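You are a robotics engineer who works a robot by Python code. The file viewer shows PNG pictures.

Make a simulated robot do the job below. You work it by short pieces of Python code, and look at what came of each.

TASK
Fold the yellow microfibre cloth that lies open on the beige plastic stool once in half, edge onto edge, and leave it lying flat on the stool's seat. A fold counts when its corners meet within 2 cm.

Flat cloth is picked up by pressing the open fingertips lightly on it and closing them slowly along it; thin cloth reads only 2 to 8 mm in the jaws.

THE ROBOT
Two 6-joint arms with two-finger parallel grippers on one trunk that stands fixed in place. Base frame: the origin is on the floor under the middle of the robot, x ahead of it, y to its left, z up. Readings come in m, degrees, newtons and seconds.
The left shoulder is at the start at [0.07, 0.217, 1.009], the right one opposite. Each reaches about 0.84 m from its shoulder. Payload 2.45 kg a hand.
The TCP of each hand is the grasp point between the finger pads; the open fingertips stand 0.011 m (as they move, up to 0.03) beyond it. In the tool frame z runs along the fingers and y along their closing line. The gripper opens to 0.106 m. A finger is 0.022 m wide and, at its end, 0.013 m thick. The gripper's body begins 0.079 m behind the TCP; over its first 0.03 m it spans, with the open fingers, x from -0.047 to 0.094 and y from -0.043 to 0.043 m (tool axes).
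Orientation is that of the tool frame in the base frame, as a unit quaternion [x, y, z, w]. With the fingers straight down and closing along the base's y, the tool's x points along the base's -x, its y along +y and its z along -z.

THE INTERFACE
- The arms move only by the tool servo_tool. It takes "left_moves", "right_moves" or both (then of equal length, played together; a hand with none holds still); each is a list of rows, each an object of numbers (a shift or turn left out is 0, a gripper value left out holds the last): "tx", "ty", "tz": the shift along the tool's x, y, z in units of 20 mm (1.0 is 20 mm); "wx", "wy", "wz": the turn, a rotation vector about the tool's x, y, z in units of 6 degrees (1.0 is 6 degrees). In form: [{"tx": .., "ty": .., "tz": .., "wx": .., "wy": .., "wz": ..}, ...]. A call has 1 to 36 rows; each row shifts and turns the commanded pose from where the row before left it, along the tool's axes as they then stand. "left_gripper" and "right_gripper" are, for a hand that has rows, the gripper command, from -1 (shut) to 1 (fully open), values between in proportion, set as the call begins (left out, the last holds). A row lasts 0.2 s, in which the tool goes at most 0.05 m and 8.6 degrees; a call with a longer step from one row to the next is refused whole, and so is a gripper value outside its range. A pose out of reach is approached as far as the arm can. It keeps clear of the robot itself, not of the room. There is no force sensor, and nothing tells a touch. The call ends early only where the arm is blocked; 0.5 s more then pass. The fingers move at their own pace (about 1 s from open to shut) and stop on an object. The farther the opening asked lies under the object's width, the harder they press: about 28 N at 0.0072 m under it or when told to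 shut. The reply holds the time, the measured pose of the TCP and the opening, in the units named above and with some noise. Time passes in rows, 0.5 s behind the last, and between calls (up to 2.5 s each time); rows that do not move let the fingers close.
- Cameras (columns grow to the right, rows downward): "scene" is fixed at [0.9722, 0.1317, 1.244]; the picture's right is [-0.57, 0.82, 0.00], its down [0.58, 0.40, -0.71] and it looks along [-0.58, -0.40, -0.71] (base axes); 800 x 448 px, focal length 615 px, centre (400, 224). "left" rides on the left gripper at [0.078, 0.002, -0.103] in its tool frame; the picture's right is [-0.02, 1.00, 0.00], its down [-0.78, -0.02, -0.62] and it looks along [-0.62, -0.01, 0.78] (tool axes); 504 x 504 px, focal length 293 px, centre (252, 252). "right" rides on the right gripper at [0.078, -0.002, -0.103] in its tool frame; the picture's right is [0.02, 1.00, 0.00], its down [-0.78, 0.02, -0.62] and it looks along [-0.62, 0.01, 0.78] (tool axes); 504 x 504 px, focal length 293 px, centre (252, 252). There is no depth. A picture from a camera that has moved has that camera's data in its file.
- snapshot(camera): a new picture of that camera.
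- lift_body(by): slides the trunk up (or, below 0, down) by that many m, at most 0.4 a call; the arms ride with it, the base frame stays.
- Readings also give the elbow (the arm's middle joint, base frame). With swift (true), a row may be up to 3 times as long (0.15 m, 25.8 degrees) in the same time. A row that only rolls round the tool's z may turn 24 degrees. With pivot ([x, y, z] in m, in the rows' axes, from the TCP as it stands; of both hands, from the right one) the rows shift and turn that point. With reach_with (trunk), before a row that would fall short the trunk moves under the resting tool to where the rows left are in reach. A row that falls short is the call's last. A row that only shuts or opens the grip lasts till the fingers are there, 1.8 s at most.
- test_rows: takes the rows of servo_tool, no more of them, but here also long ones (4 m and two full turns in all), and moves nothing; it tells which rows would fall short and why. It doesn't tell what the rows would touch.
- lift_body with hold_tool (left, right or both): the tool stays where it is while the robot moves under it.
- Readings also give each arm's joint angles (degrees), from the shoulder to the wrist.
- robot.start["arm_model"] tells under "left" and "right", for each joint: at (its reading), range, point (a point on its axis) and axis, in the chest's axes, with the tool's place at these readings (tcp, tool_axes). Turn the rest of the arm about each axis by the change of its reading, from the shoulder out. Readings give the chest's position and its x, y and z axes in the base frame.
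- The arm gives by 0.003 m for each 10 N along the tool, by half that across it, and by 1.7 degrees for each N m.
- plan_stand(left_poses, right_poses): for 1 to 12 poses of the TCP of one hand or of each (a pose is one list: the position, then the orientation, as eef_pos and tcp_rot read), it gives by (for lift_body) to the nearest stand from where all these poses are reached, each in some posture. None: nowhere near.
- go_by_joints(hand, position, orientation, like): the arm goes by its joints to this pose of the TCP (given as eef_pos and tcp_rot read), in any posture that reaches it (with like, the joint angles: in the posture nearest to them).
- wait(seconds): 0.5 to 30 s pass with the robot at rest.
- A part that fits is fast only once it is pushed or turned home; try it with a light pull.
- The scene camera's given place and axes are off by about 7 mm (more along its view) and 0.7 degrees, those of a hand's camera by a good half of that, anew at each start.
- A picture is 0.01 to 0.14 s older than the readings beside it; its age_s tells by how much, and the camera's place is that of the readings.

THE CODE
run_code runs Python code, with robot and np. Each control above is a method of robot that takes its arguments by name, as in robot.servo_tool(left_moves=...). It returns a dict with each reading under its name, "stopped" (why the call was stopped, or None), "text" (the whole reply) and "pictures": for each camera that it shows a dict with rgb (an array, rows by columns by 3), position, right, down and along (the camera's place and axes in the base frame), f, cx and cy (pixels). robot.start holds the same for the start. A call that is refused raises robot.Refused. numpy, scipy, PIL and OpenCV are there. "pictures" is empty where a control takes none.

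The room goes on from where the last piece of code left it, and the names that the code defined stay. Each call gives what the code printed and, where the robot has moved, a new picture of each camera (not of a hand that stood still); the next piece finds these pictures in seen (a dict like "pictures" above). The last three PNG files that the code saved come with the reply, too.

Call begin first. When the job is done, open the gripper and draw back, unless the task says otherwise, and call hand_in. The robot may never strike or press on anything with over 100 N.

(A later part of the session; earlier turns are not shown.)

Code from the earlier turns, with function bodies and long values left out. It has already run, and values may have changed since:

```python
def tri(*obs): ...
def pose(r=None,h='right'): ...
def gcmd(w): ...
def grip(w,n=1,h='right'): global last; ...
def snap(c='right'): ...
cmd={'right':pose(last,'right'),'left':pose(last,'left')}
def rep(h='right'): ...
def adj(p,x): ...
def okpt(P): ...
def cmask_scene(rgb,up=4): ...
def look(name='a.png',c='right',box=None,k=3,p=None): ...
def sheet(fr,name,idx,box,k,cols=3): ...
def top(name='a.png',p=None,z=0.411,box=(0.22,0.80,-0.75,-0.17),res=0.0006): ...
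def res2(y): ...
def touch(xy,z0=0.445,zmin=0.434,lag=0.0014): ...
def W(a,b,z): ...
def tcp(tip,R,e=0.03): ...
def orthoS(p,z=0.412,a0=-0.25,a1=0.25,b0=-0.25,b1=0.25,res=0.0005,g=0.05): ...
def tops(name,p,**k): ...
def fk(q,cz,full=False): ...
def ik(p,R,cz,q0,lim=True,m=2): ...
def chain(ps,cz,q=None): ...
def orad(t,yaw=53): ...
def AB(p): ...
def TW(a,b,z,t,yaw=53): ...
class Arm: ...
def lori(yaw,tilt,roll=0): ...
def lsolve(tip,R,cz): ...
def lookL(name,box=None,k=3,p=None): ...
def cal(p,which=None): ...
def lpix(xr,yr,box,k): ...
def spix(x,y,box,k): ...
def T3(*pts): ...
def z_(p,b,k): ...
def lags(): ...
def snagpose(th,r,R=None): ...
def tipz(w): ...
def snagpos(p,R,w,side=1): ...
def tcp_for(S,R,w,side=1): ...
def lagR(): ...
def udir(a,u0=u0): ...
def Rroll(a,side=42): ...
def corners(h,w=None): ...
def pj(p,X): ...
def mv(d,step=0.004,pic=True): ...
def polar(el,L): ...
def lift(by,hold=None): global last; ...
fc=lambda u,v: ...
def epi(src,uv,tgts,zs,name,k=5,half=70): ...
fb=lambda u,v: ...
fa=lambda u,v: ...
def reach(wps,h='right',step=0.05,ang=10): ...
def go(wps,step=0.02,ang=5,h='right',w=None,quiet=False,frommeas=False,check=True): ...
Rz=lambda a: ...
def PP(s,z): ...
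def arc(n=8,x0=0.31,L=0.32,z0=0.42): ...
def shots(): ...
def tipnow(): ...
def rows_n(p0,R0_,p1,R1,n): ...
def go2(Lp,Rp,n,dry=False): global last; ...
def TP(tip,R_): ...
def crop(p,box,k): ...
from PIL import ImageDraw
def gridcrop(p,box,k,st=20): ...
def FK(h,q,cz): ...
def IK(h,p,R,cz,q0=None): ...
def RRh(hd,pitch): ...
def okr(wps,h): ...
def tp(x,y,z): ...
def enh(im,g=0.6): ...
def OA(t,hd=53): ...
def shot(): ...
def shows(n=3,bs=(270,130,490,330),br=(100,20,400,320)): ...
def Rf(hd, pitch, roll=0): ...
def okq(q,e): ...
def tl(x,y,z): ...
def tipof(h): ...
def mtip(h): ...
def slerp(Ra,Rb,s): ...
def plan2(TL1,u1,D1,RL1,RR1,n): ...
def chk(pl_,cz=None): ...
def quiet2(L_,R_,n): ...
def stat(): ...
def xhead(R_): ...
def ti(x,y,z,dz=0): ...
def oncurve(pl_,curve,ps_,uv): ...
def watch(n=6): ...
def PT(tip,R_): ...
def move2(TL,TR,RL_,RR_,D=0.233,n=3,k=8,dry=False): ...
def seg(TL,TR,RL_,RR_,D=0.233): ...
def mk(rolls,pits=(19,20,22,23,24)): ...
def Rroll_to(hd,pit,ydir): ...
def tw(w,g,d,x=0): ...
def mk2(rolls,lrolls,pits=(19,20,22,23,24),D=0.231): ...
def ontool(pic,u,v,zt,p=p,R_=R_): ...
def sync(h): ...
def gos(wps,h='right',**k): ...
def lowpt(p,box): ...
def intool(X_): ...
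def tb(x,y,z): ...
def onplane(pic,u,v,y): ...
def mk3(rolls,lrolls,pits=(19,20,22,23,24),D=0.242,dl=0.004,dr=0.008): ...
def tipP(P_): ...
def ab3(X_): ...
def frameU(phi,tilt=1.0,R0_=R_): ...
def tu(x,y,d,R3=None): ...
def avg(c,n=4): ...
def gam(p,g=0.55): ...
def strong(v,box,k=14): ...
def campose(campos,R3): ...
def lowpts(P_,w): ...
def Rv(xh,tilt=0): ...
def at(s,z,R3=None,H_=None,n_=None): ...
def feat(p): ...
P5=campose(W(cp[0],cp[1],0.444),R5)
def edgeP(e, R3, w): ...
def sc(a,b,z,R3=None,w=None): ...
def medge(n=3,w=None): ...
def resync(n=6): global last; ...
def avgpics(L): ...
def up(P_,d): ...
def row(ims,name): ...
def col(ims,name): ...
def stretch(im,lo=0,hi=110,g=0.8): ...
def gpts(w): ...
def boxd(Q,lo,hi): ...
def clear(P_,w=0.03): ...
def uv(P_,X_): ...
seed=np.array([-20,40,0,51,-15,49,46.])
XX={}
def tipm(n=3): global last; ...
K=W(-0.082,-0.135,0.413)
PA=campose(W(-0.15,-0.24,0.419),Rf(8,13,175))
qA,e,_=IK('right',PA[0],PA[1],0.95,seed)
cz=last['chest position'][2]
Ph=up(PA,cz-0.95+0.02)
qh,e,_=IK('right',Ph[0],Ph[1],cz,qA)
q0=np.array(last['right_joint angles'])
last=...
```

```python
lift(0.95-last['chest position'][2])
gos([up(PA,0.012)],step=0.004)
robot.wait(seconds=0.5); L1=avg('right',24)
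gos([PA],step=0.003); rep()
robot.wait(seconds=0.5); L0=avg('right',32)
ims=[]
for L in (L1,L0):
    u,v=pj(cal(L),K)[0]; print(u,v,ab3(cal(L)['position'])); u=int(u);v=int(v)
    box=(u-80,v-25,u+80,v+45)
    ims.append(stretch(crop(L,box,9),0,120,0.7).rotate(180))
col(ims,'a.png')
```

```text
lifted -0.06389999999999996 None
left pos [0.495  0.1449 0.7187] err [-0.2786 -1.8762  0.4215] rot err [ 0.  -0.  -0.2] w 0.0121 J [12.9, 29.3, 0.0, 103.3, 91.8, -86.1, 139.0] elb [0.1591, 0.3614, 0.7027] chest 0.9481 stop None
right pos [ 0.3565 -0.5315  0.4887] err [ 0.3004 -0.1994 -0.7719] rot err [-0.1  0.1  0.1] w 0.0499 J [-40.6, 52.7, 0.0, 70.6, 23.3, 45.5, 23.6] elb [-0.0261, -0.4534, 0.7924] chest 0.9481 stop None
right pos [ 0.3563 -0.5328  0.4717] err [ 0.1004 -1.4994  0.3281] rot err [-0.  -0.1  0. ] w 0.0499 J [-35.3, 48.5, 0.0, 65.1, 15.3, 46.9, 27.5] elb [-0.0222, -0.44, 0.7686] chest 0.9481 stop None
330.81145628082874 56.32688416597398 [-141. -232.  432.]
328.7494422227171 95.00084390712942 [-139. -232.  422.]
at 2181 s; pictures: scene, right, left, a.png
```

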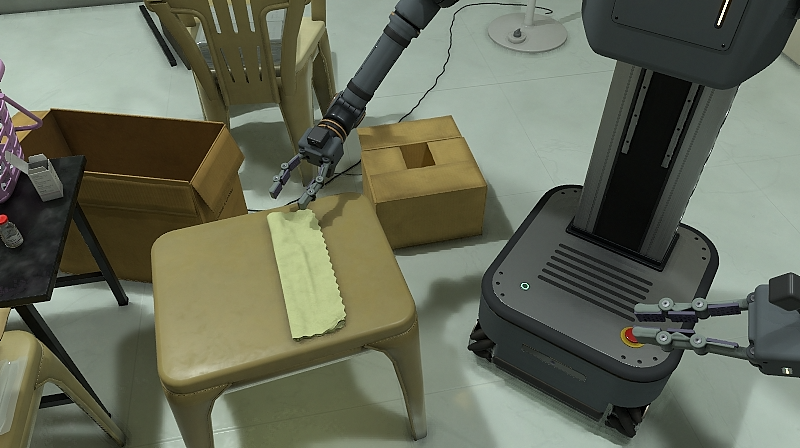

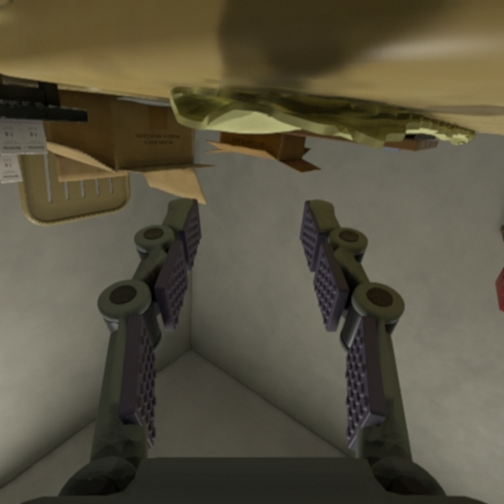

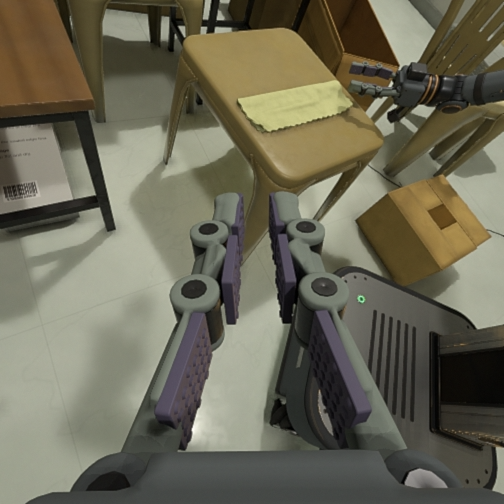

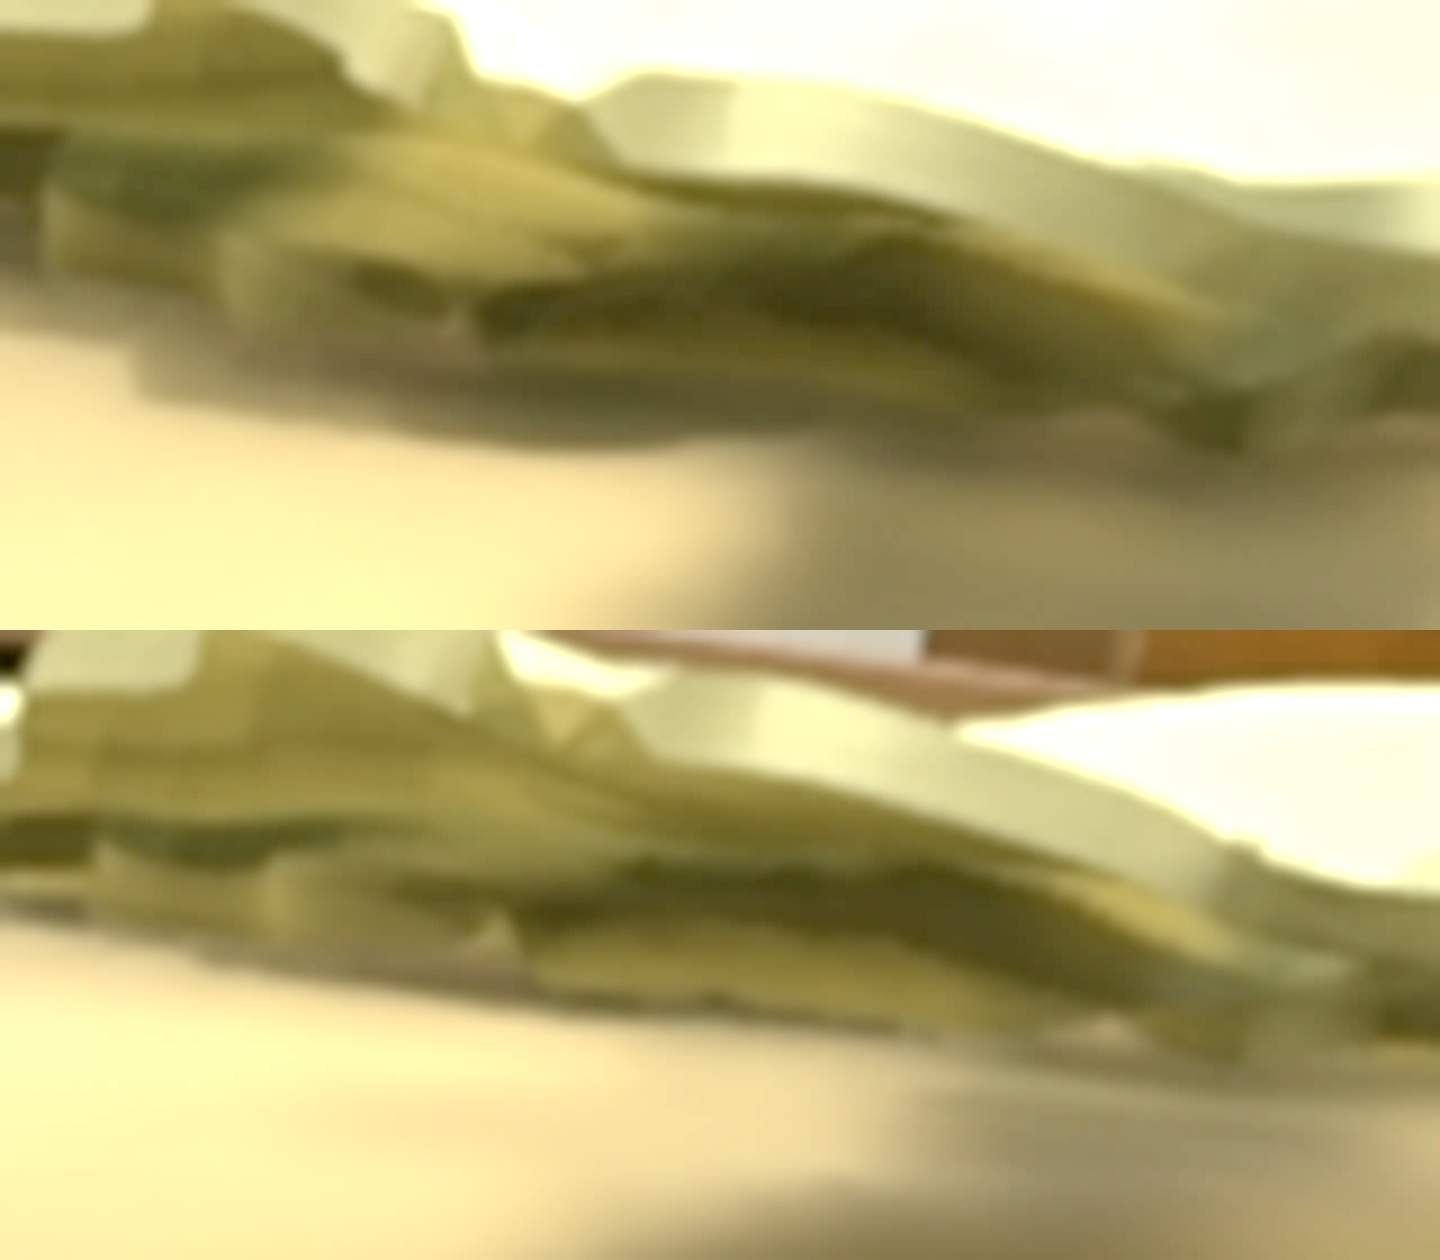

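```python
LV=[]
for a_,hd in ((-0.12,8),(-0.185,8),(-0.22,6)):
    P_=campose(W(a_,-0.24,0.424),Rf(hd,13,175)); q,e,_=IK('right',P_[0],P_[1],0.948); print(a_,clear(P_,0.05),q.round(0),np.round(uv(P_,K),2))
    if clear(P_,0.05)<0.012 or not okq(q,e): continue
    gos([P_],step=0.008,ang=2); robot.wait(seconds=0.5); LV.append(avg('right',24))
ims=[]
for L in LV:
    u,v=pj(cal(L),K)[0]; print(u,v,ab3(cal(L)['position'])); u=int(u);v=int(v)
    box=(u-80,v-20,u+80,v+40); print(box)
    ims.append(stretch(crop(L,box,9),0,120,0.7).rotate(180))
col(ims,'a.png')
```

```text
-0.12 0.015910923179339592 [-29.  48.   0.  60.   9.  47.  34.] [402.47  90.68   0.09]
-0.185 0.01591092317933962 [-44.  50.   0.  72.  24.  47.  20.] [249.73  84.55   0.13]
-0.22 0.025830081215119236 [-50.  49.   0.  78.  32.  47.  12.] [212.28  84.17   0.15]
423.1576469249652 81.28009406349614 [-110. -231.  426.]
(343, 61, 503, 121)
246.8309514630872 81.85495541598183 [-176. -231.  424.]
(166, 61, 326, 121)
206.16788968267173 81.40145643351869 [-210. -232.  426.]
(126, 61, 286, 121)
at 2188 s; pictures: scene, right, a.png
```

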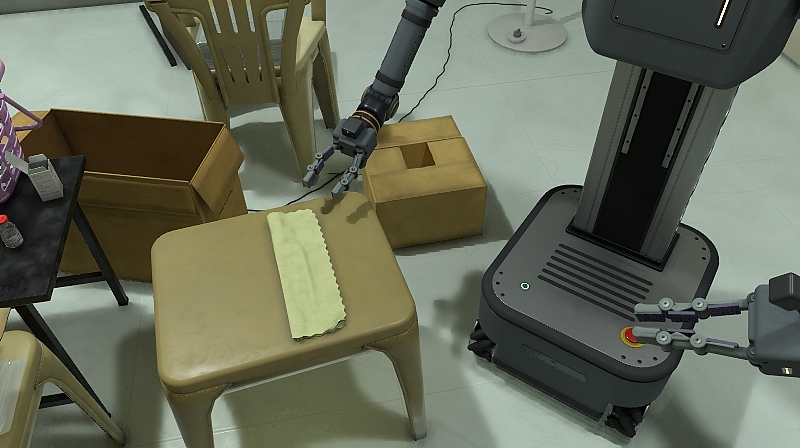

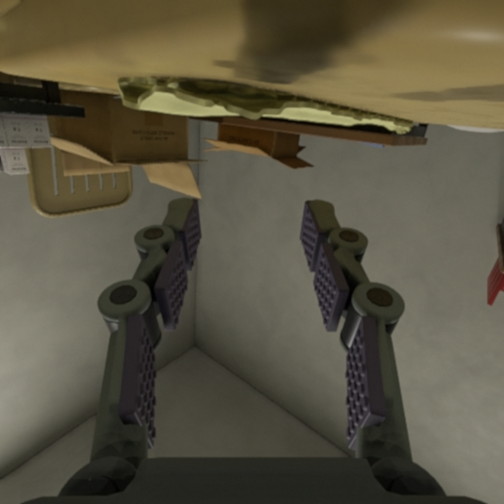

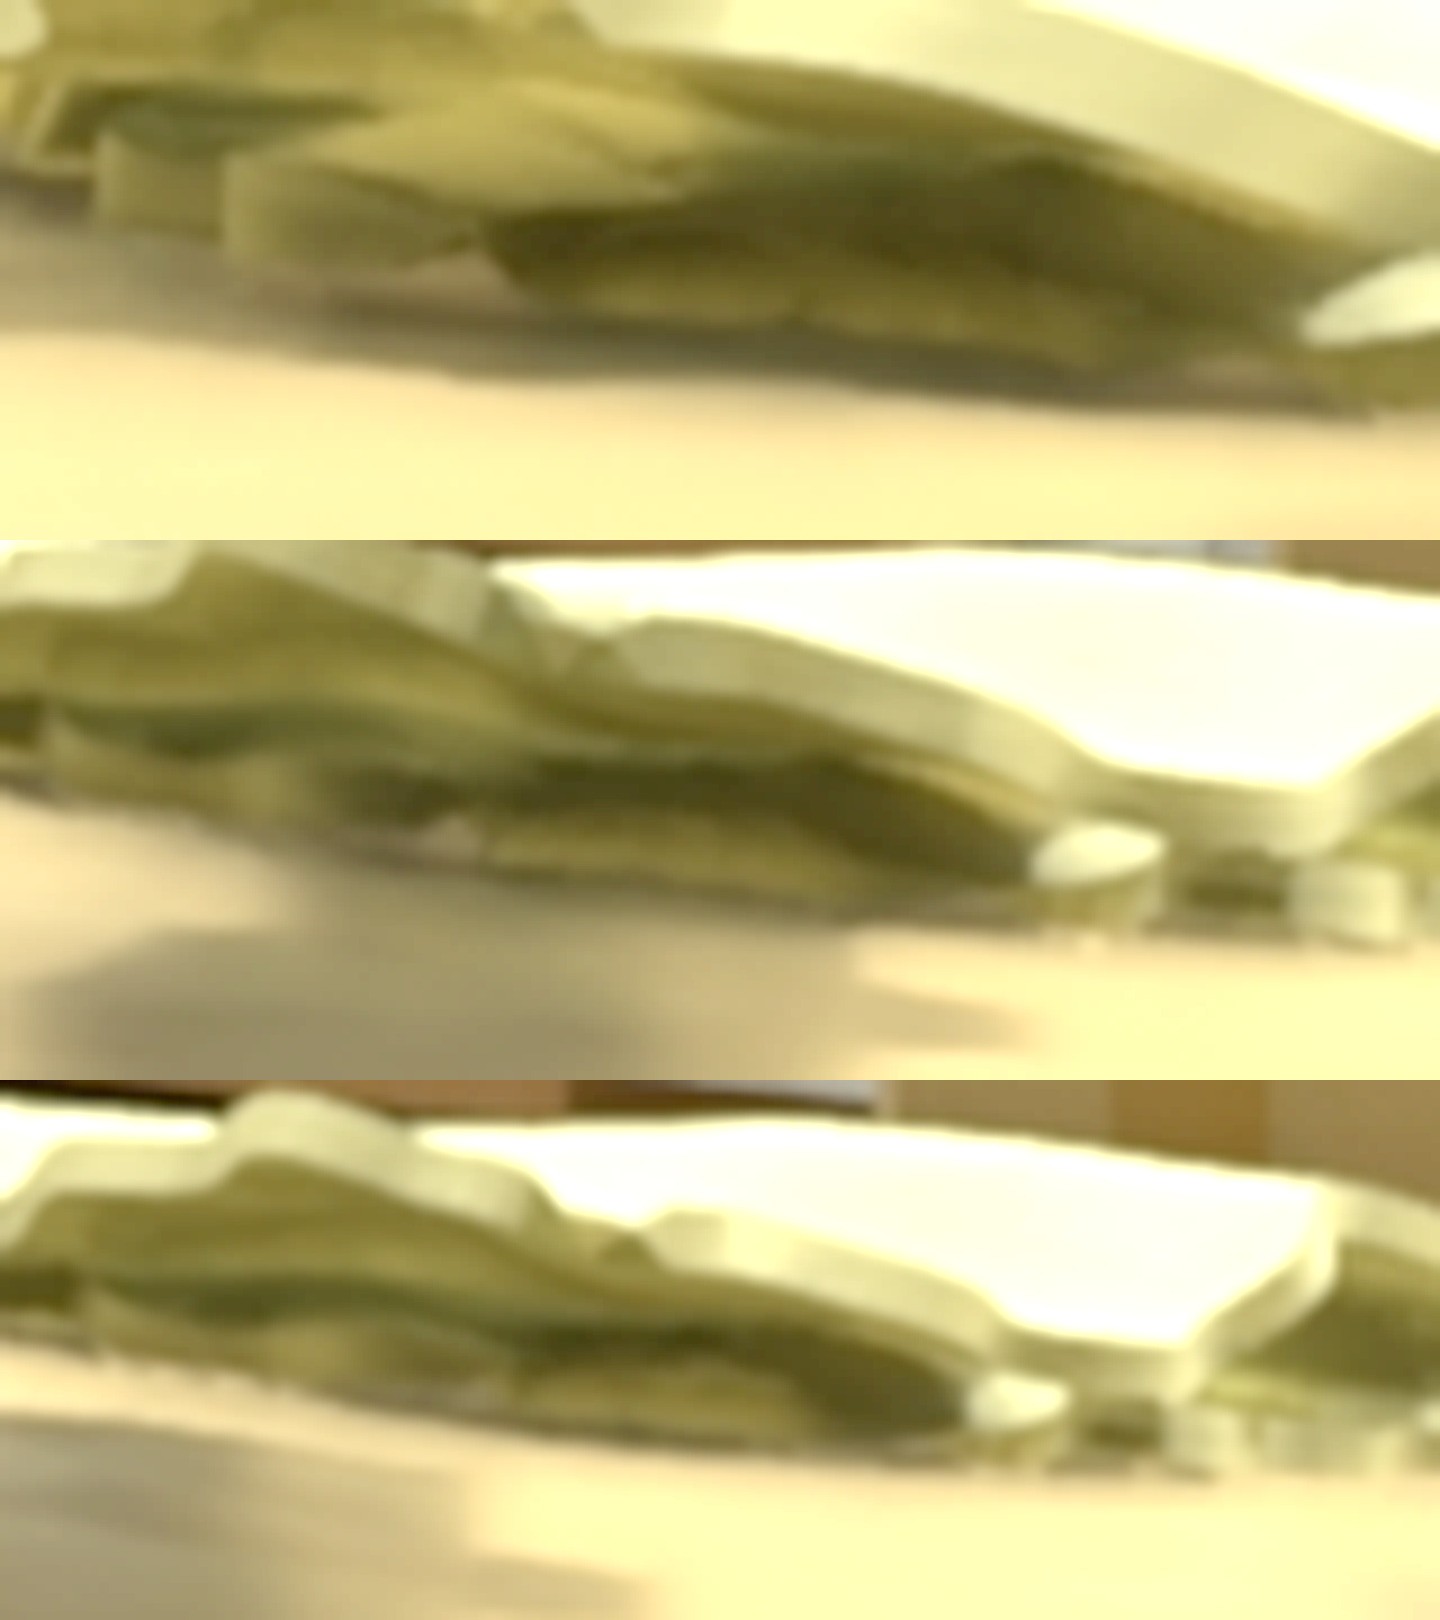

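```python
bx=[(503,121),(326,121),(286,121),(408,140)]
LL=[cal(x) for x in LV]+[cal(L0)]
def ob(i,x,y):
    y=y-(540*i if i<3 else 630)
    return (LL[i],bx[i][0]-x/9,bx[i][1]-y/9)
FF={'left end':[ob(0,520,290),ob(1,485,855),ob(2,515,1405),ob(3,530,975)],
    'right end':[ob(0,1130,360),ob(1,860,890),ob(2,810,1435),ob(3,1040,1030)],
    'notch':[ob(0,800,320),ob(3,715,995)],
    'top tip':[ob(1,575,665),ob(2,615,1250),ob(3,580,730)],
    'B1':[ob(0,230,210),ob(1,250,790),ob(2,290,1355),ob(3,275,910)],
    'B3':[ob(0,1310,325),ob(1,1035,860),ob(2,975,1400)],
    'hinge r':[ob(0,1040,160),ob(1,825,762),ob(2,775,1325),ob(3,920,865)],
    'hinge l':[ob(0,685,190),ob(3,630,865),ob(1,535,762)]}
for k,o in FF.items():
    x,r=tri(*o); XX[k]=x; print(k,ab3(x),np.round(np.array(r)*1000,1))
for k in ('left end','right end','notch'): print(k,np.linalg.norm(XX[k]-XX['top tip'])*1000)
```

```text
left end [ -85. -123.  413.] [0.4 0.6 0.3 1. ]
right end [ -66. -130.  413.] [1.1 0.7 0.6 2.3]
notch [ -78. -127.  413.] [0.3 0.3]
top tip [ -89. -133.  422.] [0.6 0.6 0.9]
B1 [ -91. -113.  414.] [0.6 0.3 0.5 1.2]
B3 [ -67. -141.  415.] [0.4 0.1 0.4]
hinge r [ -73. -132.  418.] [0.3 0.3 0.6 0.8]
hinge l [ -80. -121.  417.] [0.9 1.4 0.6]
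left end 13.976502868997095
right end 24.573752298235895
notch 15.259682084265979
at 2188 s; pictures: none, as the robot has not moved
```

```python
gos([up(cmd['right'],0.015)],step=0.005)
lift(0.21)
cz=last['chest position'][2]
Rs=Rv(199)
Ph=PT(W(-0.078,-0.122,0.48+cz-1.003),Rs); qh,e,_=IK('right',Ph[0],Ph[1],cz,[-3,46,0,79,48,-79,-16]); print(qh.round(0),e)
q0=np.array(last['right_joint angles'])
for s in np.linspace(0,1,6):
    pp,Rm,el=FK('right',q0+(qh-q0)*s,cz); print(np.round(pp,3))
last=robot.go_by_joints(hand='right',position=[float(x) for x in Ph[0]],orientation=[float(x) for x in Ph[1].as_quat()],like=[float(x) for x in qh])
cmd['right']=Ph; rep()
grip(0.0,5)
lift(1.003-cz)
print(feat(snap('scene')))
```

```text
lifted 0.2074999999999999 None
left pos [0.4969 0.1458 0.9268] err [ 1.6214 -0.9762  1.0215] rot err [ 0.  -0.  -0.2] w 0.0121 J [13.0, 29.2, 0.0, 103.3, 91.8, -86.2, 139.3] elb [0.1602, 0.3608, 0.9087] chest 1.1556 stop None
right pos [ 0.3001 -0.4941  0.6992] err [-1.0007 -0.8827  0.3281] rot err [0.1 0.2 0.2] w 0.0499 J [-55.8, 54.7, 0.0, 83.1, 41.2, 47.9, 6.7] elb [-0.0572, -0.4591, 1.0363] chest 1.1556 stop None
[-11.  53.   0.  84.  55. -75. -24.] 1.744403548092893e-14
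[ 0.3   -0.492  0.703]
[ 0.344 -0.516  0.658]
[ 0.37  -0.532  0.629]
[ 0.381 -0.534  0.618]
[ 0.38  -0.524  0.629]
[ 0.369 -0.505  0.663]
right pos [ 0.3714 -0.5059  0.6625] err [ 2.115 -0.408 -0.1  ] rot err [0.1 0.  0. ] w 0.0499 J [-11.8, 54.2, 0.0, 84.8, 55.3, -75.1, -23.4] elb [0.0648, -0.4589, 0.9806] chest 1.1556 stop None
lifted -0.14979999999999993 None
left pos [0.4966 0.1455 0.7767] err [ 1.3214 -1.2762  0.7215] rot err [ 0.  -0.  -0.2] w 0.0121 J [12.7, 29.3, 0.0, 103.4, 91.8, -86.0, 139.0] elb [0.1553, 0.3615, 0.7614] chest 1.0058 stop None
right pos [ 0.3697 -0.5062  0.5097] err [ 0.415 -0.708 -3.1  ] rot err [0.2 0.  0. ] w 0.0001 J [-11.5, 53.7, 0.0, 84.3, 54.9, -75.1, -23.9] elb [0.0621, -0.457, 0.8291] chest 1.0058 stop None
[(272, 323), (283, 338), (290, 335)]
at 2200 s; pictures: scene, right, left
```

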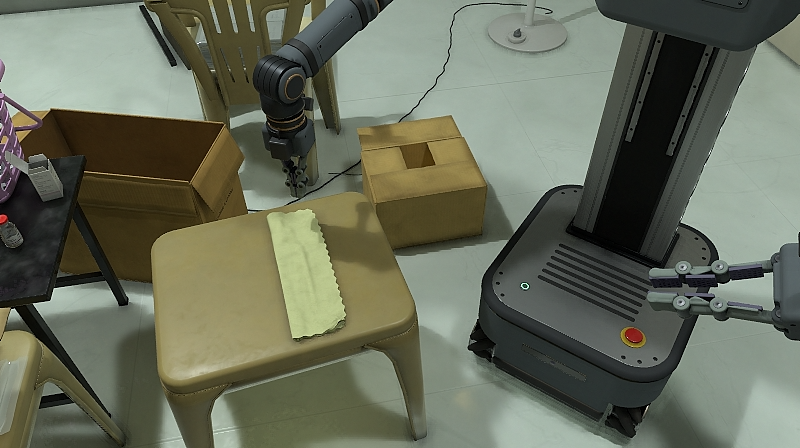

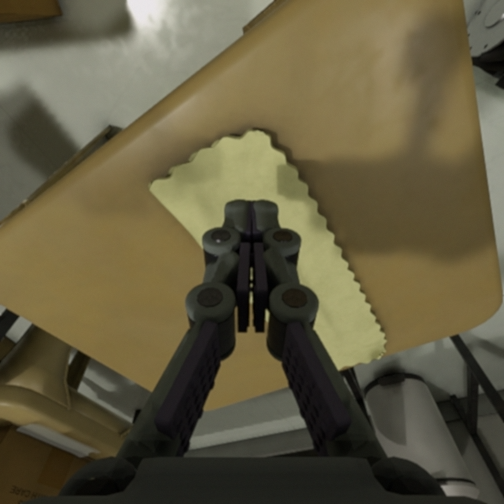

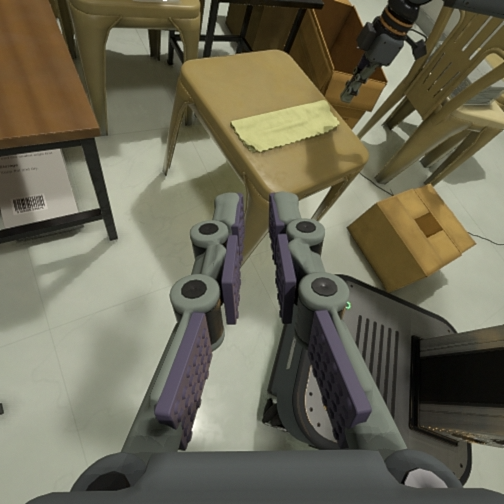

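```python
gos([PT(W(-0.084,-0.123,0.425),Rs)],step=0.008)
t=tipm(4); off=W(-0.084,-0.123,0.425)-t; off[2]=0; print(off,t[2])
gos([PT(W(-0.084,-0.123,0.417)+off,Rs)],step=0.002)
base=[]
for z in np.arange(0.416,0.4095,-0.0007):
    gos([PT(W(-0.084,-0.123,z)+off,Rs)],step=0.002)
    t=tipm(6); lag=(t[2]-z)*1000; print('%.4f %.4f lag %.2f'%(z,t[2],lag))
    if len(base)<3: base.append(lag)
    elif lag-np.mean(base)>0.8: break
zc=z
```

```text
[-0.0009 -0.0009  0.    ] 0.42327506003470006
0.4160 0.4124 lag -3.60
0.4153 0.4131 lag -2.20
0.4146 0.4131 lag -1.50
0.4139 0.4116 lag -2.30
0.4132 0.4113 lag -1.90
0.4125 0.4113 lag -1.20
at 2226 s; pictures: scene, right
```

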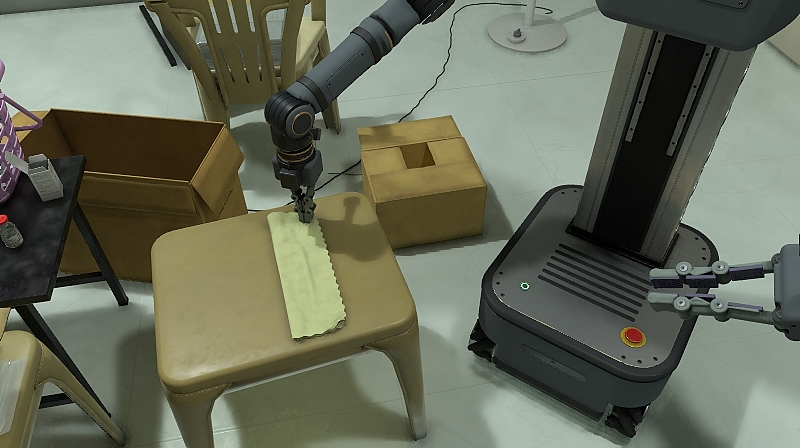

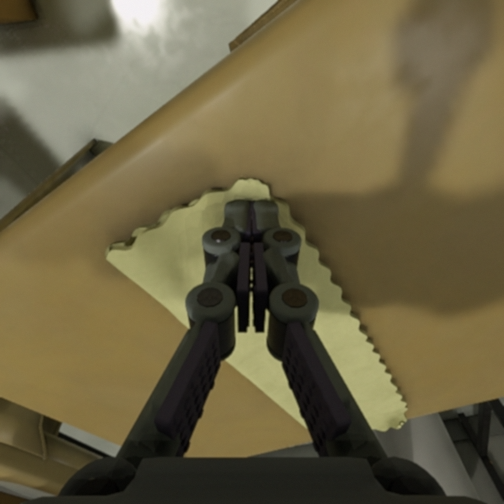

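```python
ims=[avg('right',3)]; sims=[snap('scene')]
dab=np.array([0.55,0.835])
def dragto(s,z):
    gos([PT(W(-0.084+dab[0]*s,-0.123+dab[1]*s,z)+off,Rs)],step=0.0015)
for s in (0.004,0.009):
    dragto(s,zc); t=tipm(2); print(ab3(t),t[2]); ims.append(avg('right',3))
row([enh(crop(p,(170,140,340,290),3)) for p in ims],'a.png')
```

```text
[ -80. -120.  411.] 0.41070006003470005
[ -79. -117.  412.] 0.4121002401380794
at 2230 s; pictures: scene, right, a.png
```

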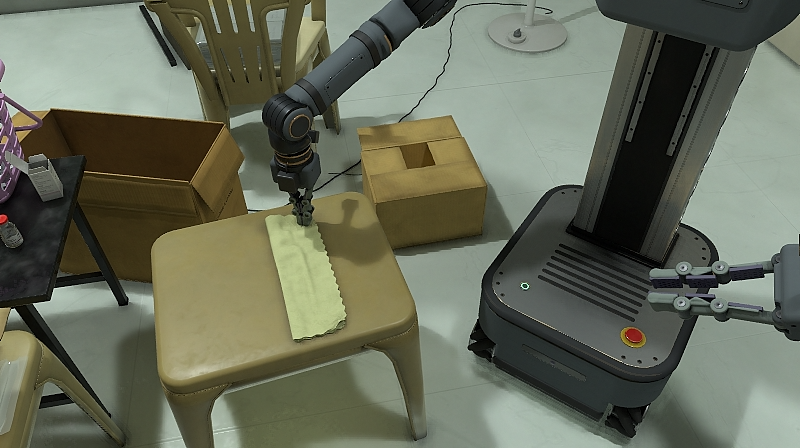

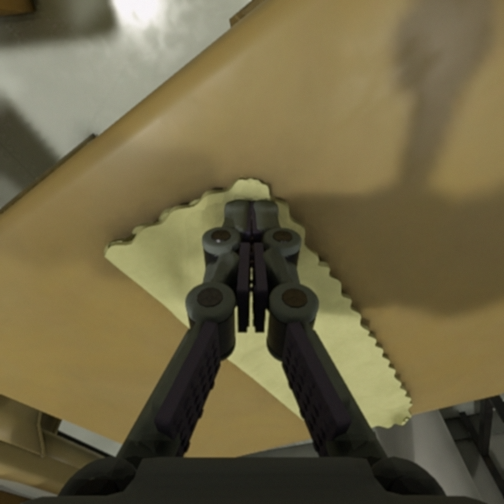

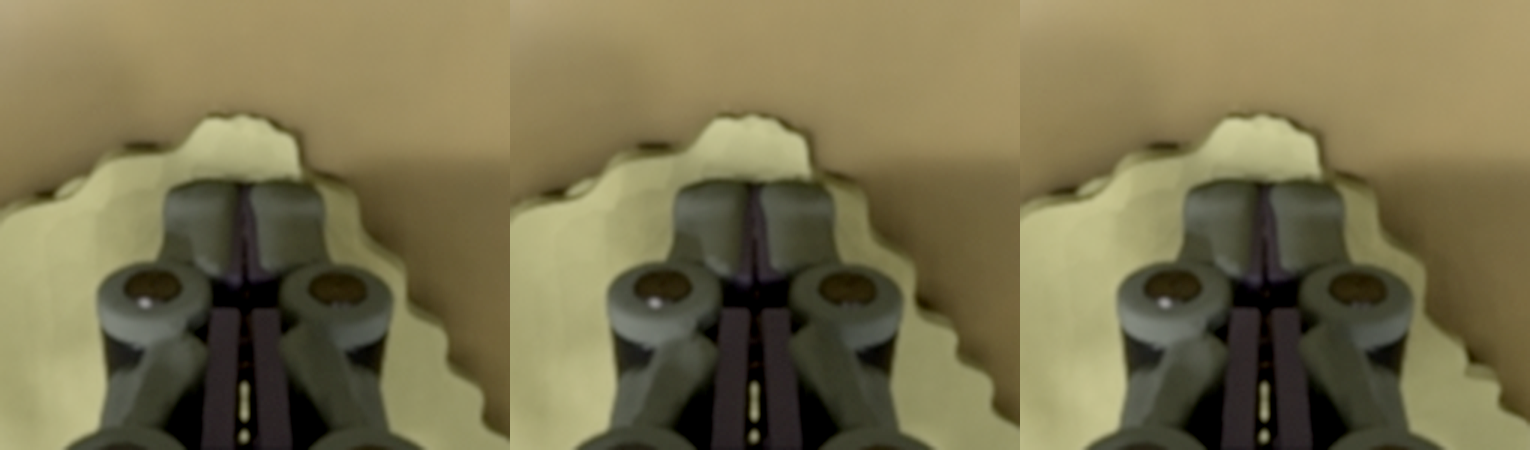

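```python
s1=avg('scene',3); l1=avg('left',3)
row([gridcrop(sims[0],(245,190,365,350),4),gridcrop(s1,(245,190,365,350),4),crop(l1,(220,80,360,170),5)],'a.png')
crop(gam(ims[-1],0.7),(90,160,430,440),3).save('b.png')
```

```text
at 2230 s; pictures: a.png, b.png
```

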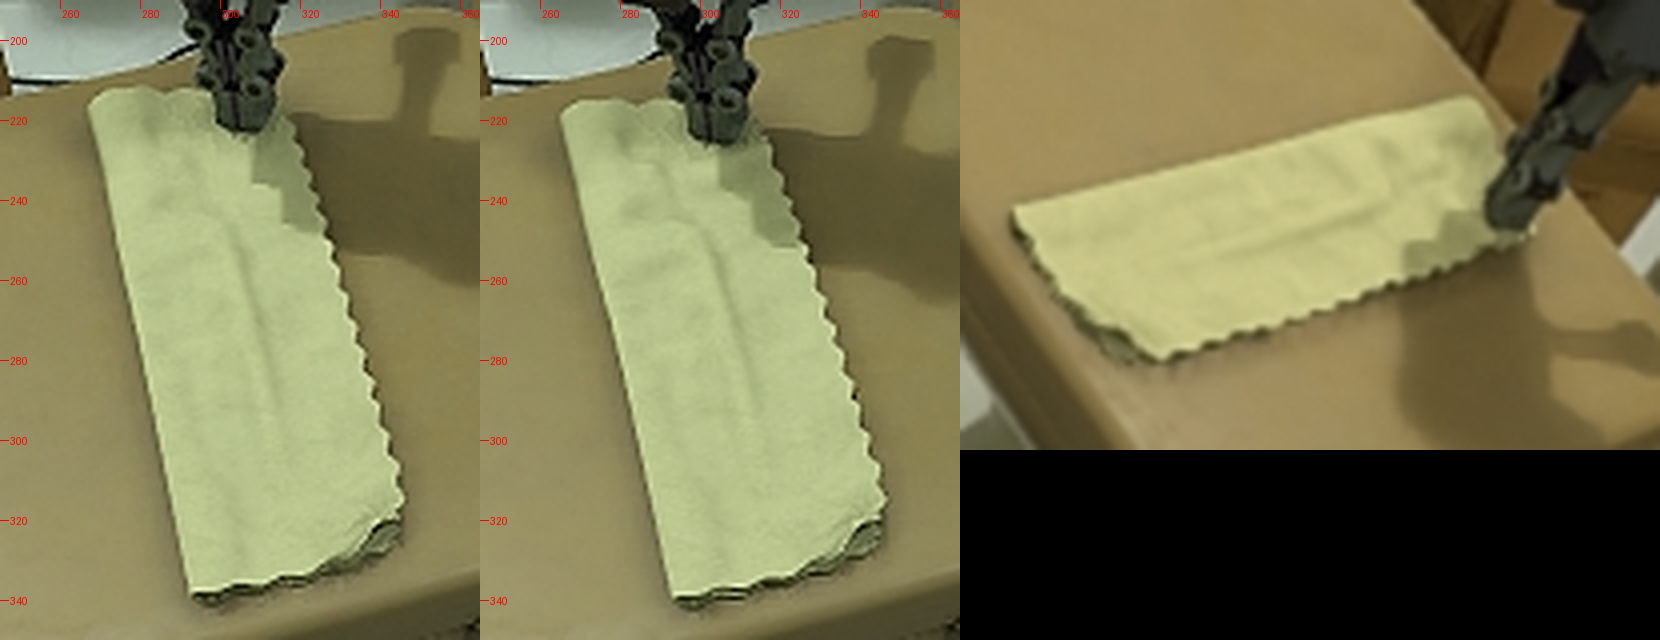

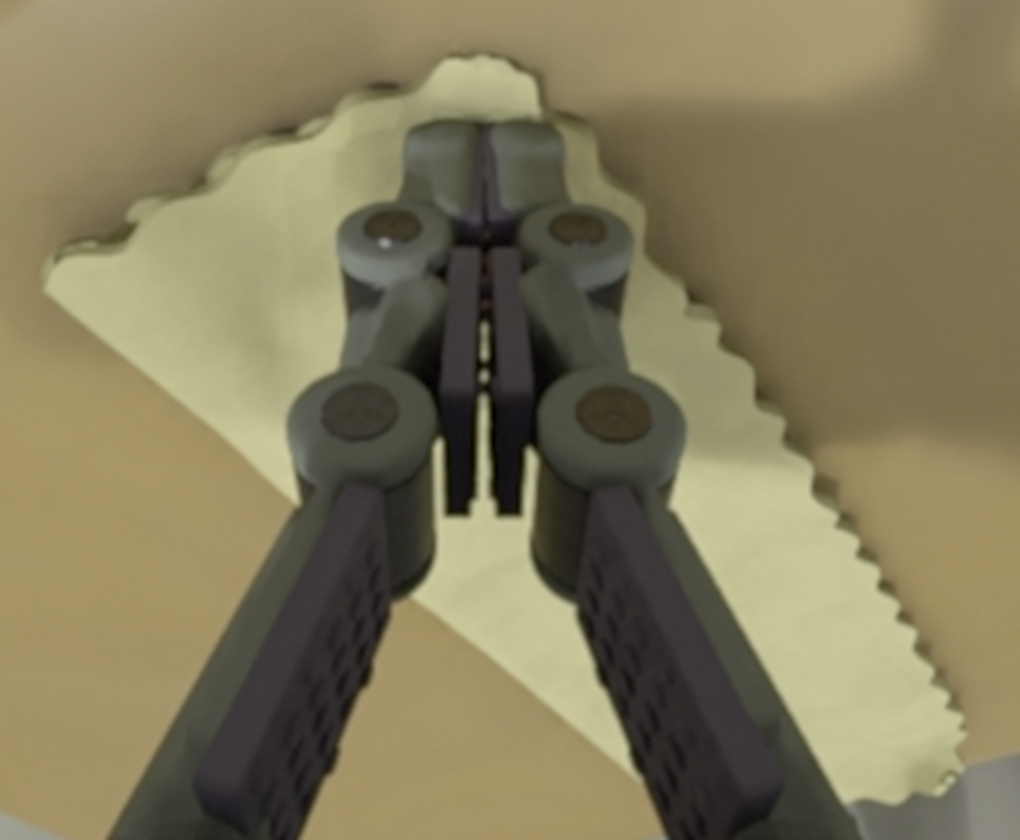

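```python
ims=[];ss=[]
for s in (0.015,0.022):
    dragto(s,zc); t=tipm(2); print(ab3(t),t[2]); ims.append(avg('right',3)); ss.append(avg('scene',3))
l1=avg('left',3)
row([gridcrop(ss[0],(245,190,365,350),4),gridcrop(ss[1],(245,190,365,350),4),crop(l1,(220,80,360,170),5)],'a.png')
crop(gam(ims[-1],0.7),(90,160,430,440),3).save('b.png')
```

```text
[ -75. -112.  411.] 0.41120048011522764
[ -71. -107.  412.] 0.4122003000729177
at 2234 s; pictures: scene, right, a.png, b.png
```

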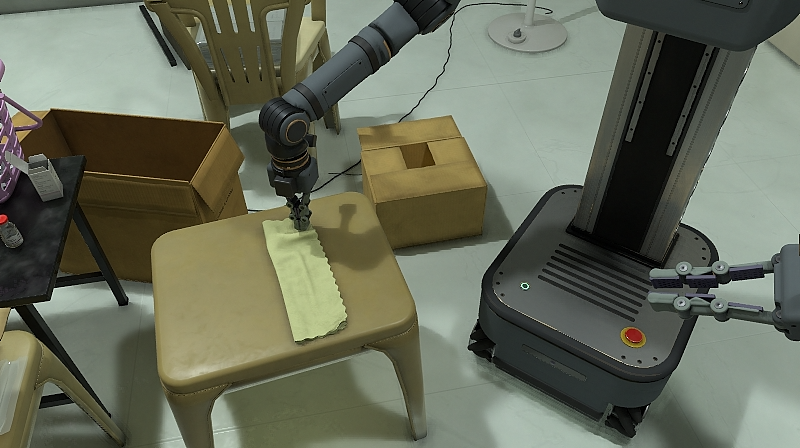

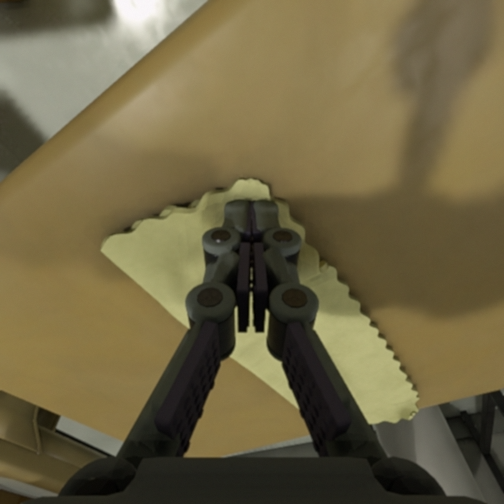

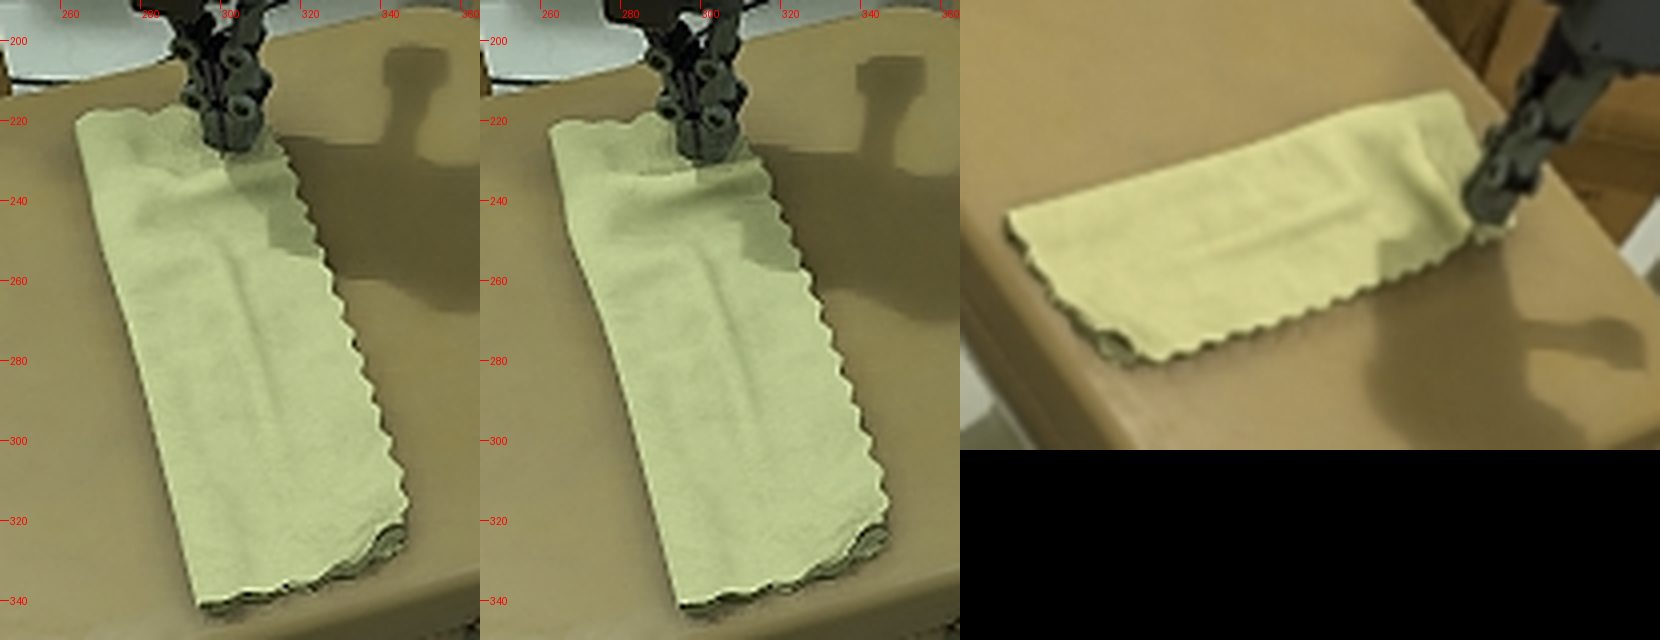

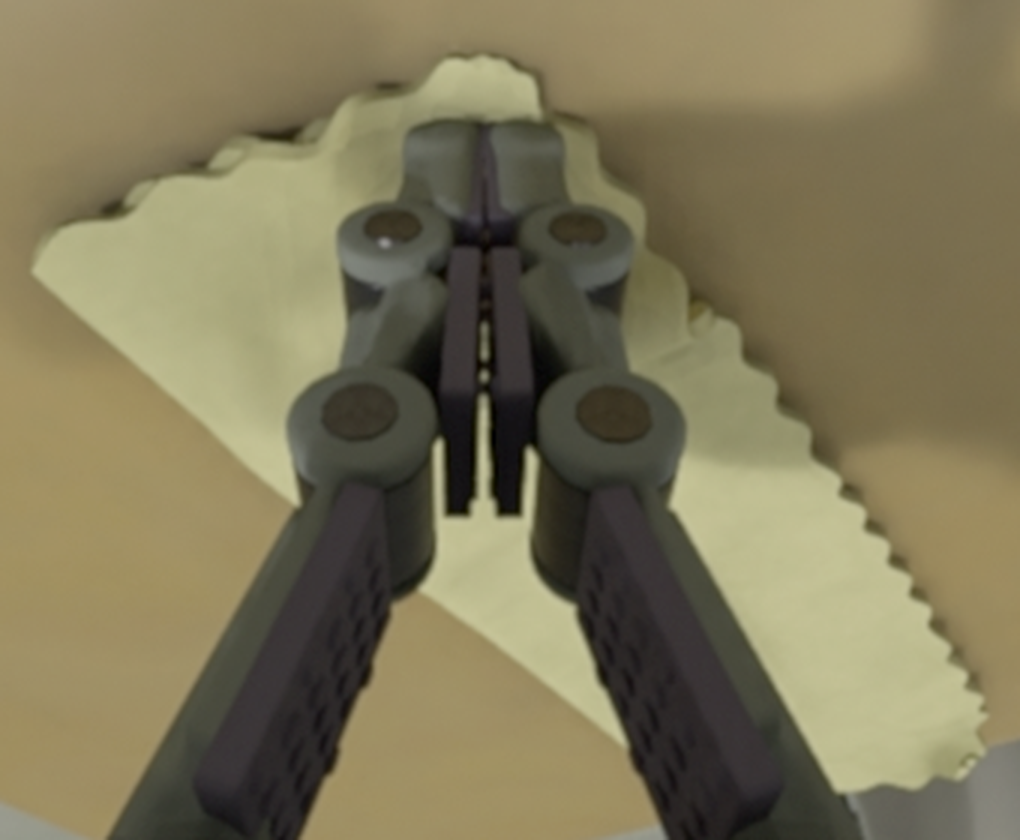

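```python
pa=np.array([-0.084+dab[0]*0.022,-0.123+dab[1]*0.022+0.005])
gos([PT(W(*pa,zc)+off,Rs)],step=0.0015)
gos([PT(W(*pa,zc+0.012)+off,Rs)],step=0.002); i1=snap('right')
gos([PT(W(*pa,0.47)+off,Rs)],step=0.008); i2=snap('right')
sync('right')
grip(0.05,4)
PS=campose(W(-0.185,-0.055,0.455),Rf(-52,27,180)); print(clear(PS,0.05),lowpts(PS,0.05),np.round(uv(PS,W(-0.085,-0.075,0.415)),2),IK('right',PS[0],PS[1],1.005,[-26,30,0,85,-60,-40,110])[0].round(0))
row([crop(gam(i1,0.7),(90,120,430,400),2),crop(gam(i2,0.7),(90,80,430,360),2)],'a.png')
```

```text
0.011770994851602268 {'tip': array([-31., -55., 454.]), 'body': array([-160.,  -15.,  430.]), 'cam': array([-187.,  -78.,  423.])} [272.34  62.74   0.09] [-20.  20.   0.  86. -55. -45.  98.]
at 2241 s; pictures: scene, right, a.png
```

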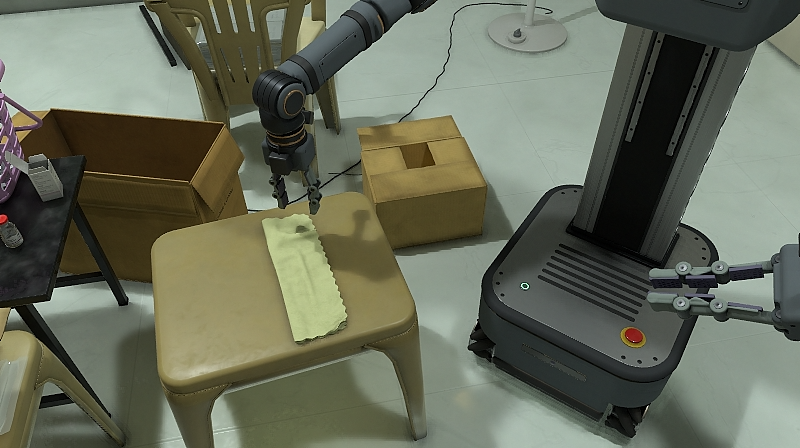

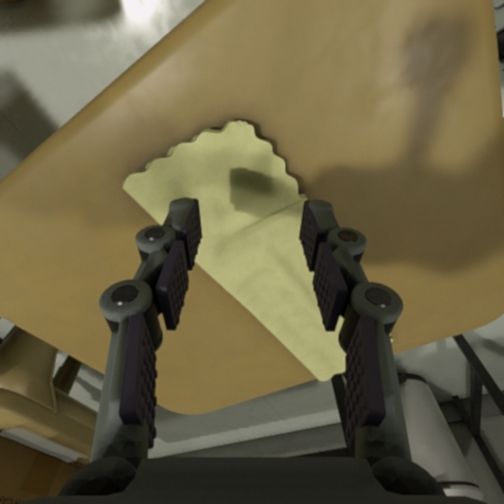

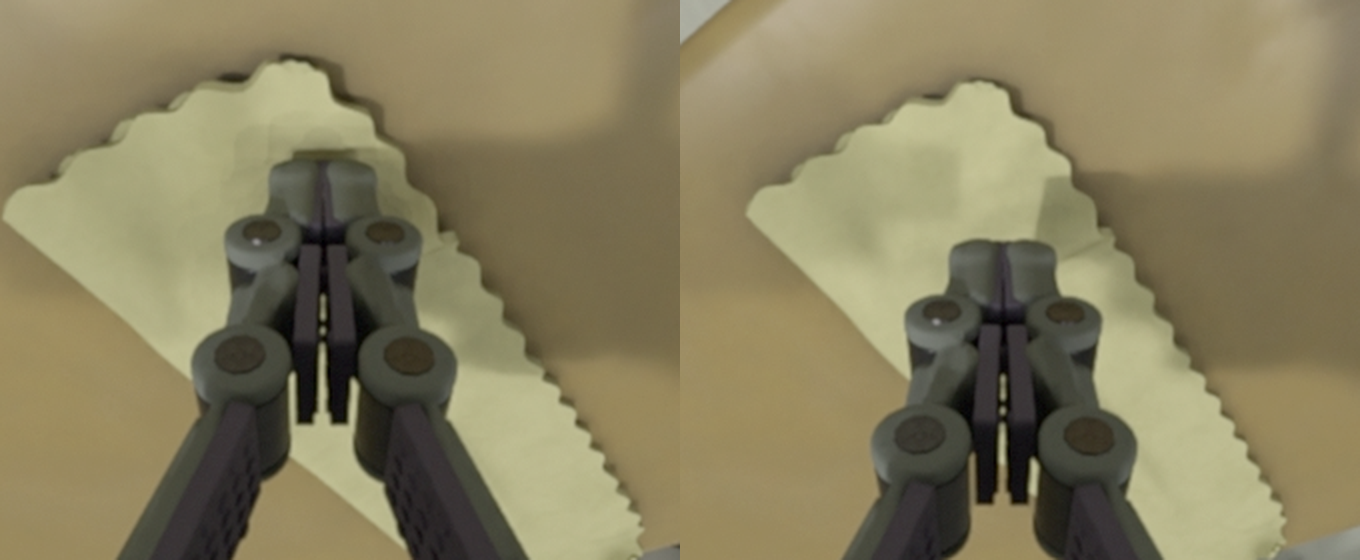

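```python
m1=PT(W(-0.05,-0.09,0.51),Rf(-35,58,180))
gos([up(cmd['right'],0.02)]); gos([m1],ang=4); gos([up(PS,0.035)],ang=3); gos([PS],step=0.006); rep()
robot.wait(seconds=0.5); S1=avg('right',10)
gridcrop(gam(S1,0.5),(60,20,500,170),3).save('a.png')
for b_ in (-0.12,-0.1,-0.08,-0.06,-0.04): print(b_,pj(cal(S1),W(-0.088,b_,0.4115)).round(0),pj(cal(S1),W(-0.088,b_,0.4215)).round(0))
```

```text
right pos [ 0.4036 -0.4869  0.4772] err [-0.4315 -0.3191 -0.5375] rot err [ 0.  0. -0.] w 0.0492 J [-20.4, 19.6, 0.0, 86.1, -55.1, -45.4, 98.4] elb [-0.0021, -0.3161, 0.7353] chest 1.0066 stop None
-0.12 [[128.  52.]] [[130.  88.]]
-0.1 [[189.  45.]] [[190.  83.]]
-0.08 [[257.  37.]] [[256.  78.]]
-0.06 [[333.  28.]] [[331.  71.]]
-0.04 [[420.  18.]] [[415.  64.]]
at 2250 s; pictures: scene, right, a.png
```

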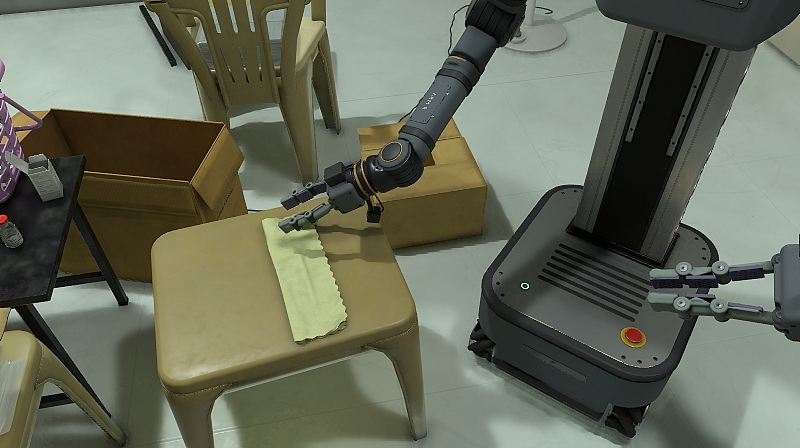

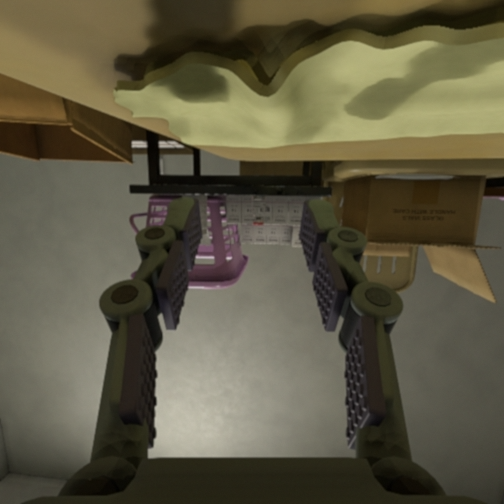

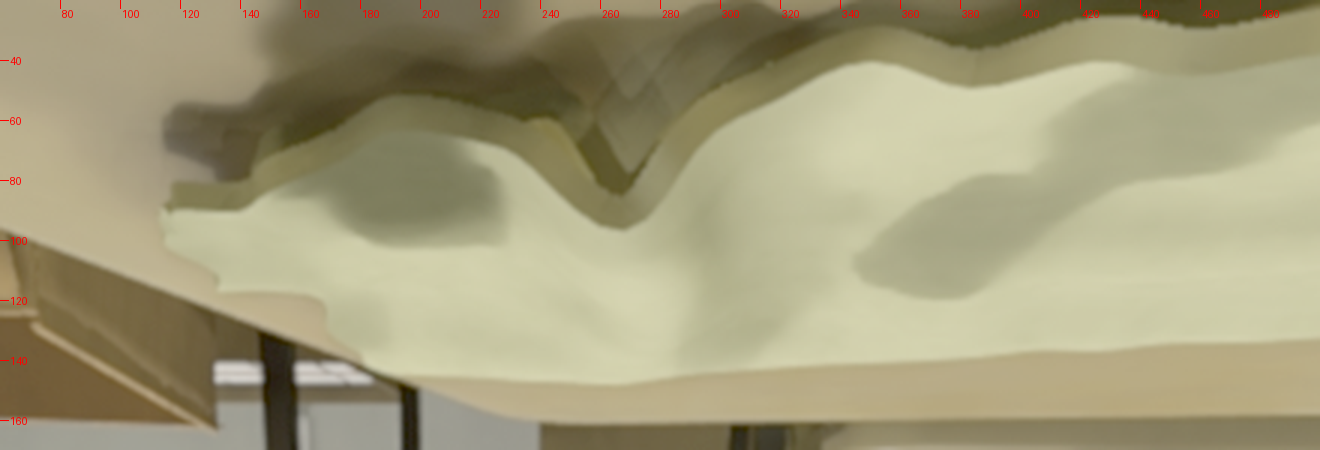

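```python
gos([up(PS,0.035)],step=0.008); gos([m1],ang=3)
Rs=Rv(180)
gos([PT(W(-0.055,-0.104,0.47),Rs)],ang=4)
grip(0.0,5)
def rebias(n=10,h='right'):
    # make cmd agree with the mean reading (position only)
    global last
    o=[]
    for k in range(n):
        last=robot.wait(seconds=0.5); o.append(pose(last,h)[0])
    d=np.mean(o,axis=0)-cmd[h][0]; cmd[h]=(cmd[h][0]+d,cmd[h][1]); print('bias',(d*1000).round(1))
gos([PT(W(-0.055,-0.104,0.435),Rs)],step=0.008)
rebias(12)
p=avg('right',3); q=cal(p)
im=crop(gam(p,0.7),(90,100,430,400),3); d=ImageDraw.Draw(im)
for a_,b_ in ((-0.055,-0.104),(-0.055,-0.14),(-0.09,-0.104)):
    u,v=pj(q,W(a_,b_,0.416))[0]; d.ellipse([(u-90)*3-4,(v-100)*3-4,(u-90)*3+4,(v-100)*3+4],outline=(255,0,0))
im.save('a.png')
```

```text
bias [-1.9  0.1 -1.5]
at 2267 s; pictures: scene, right, a.png
```

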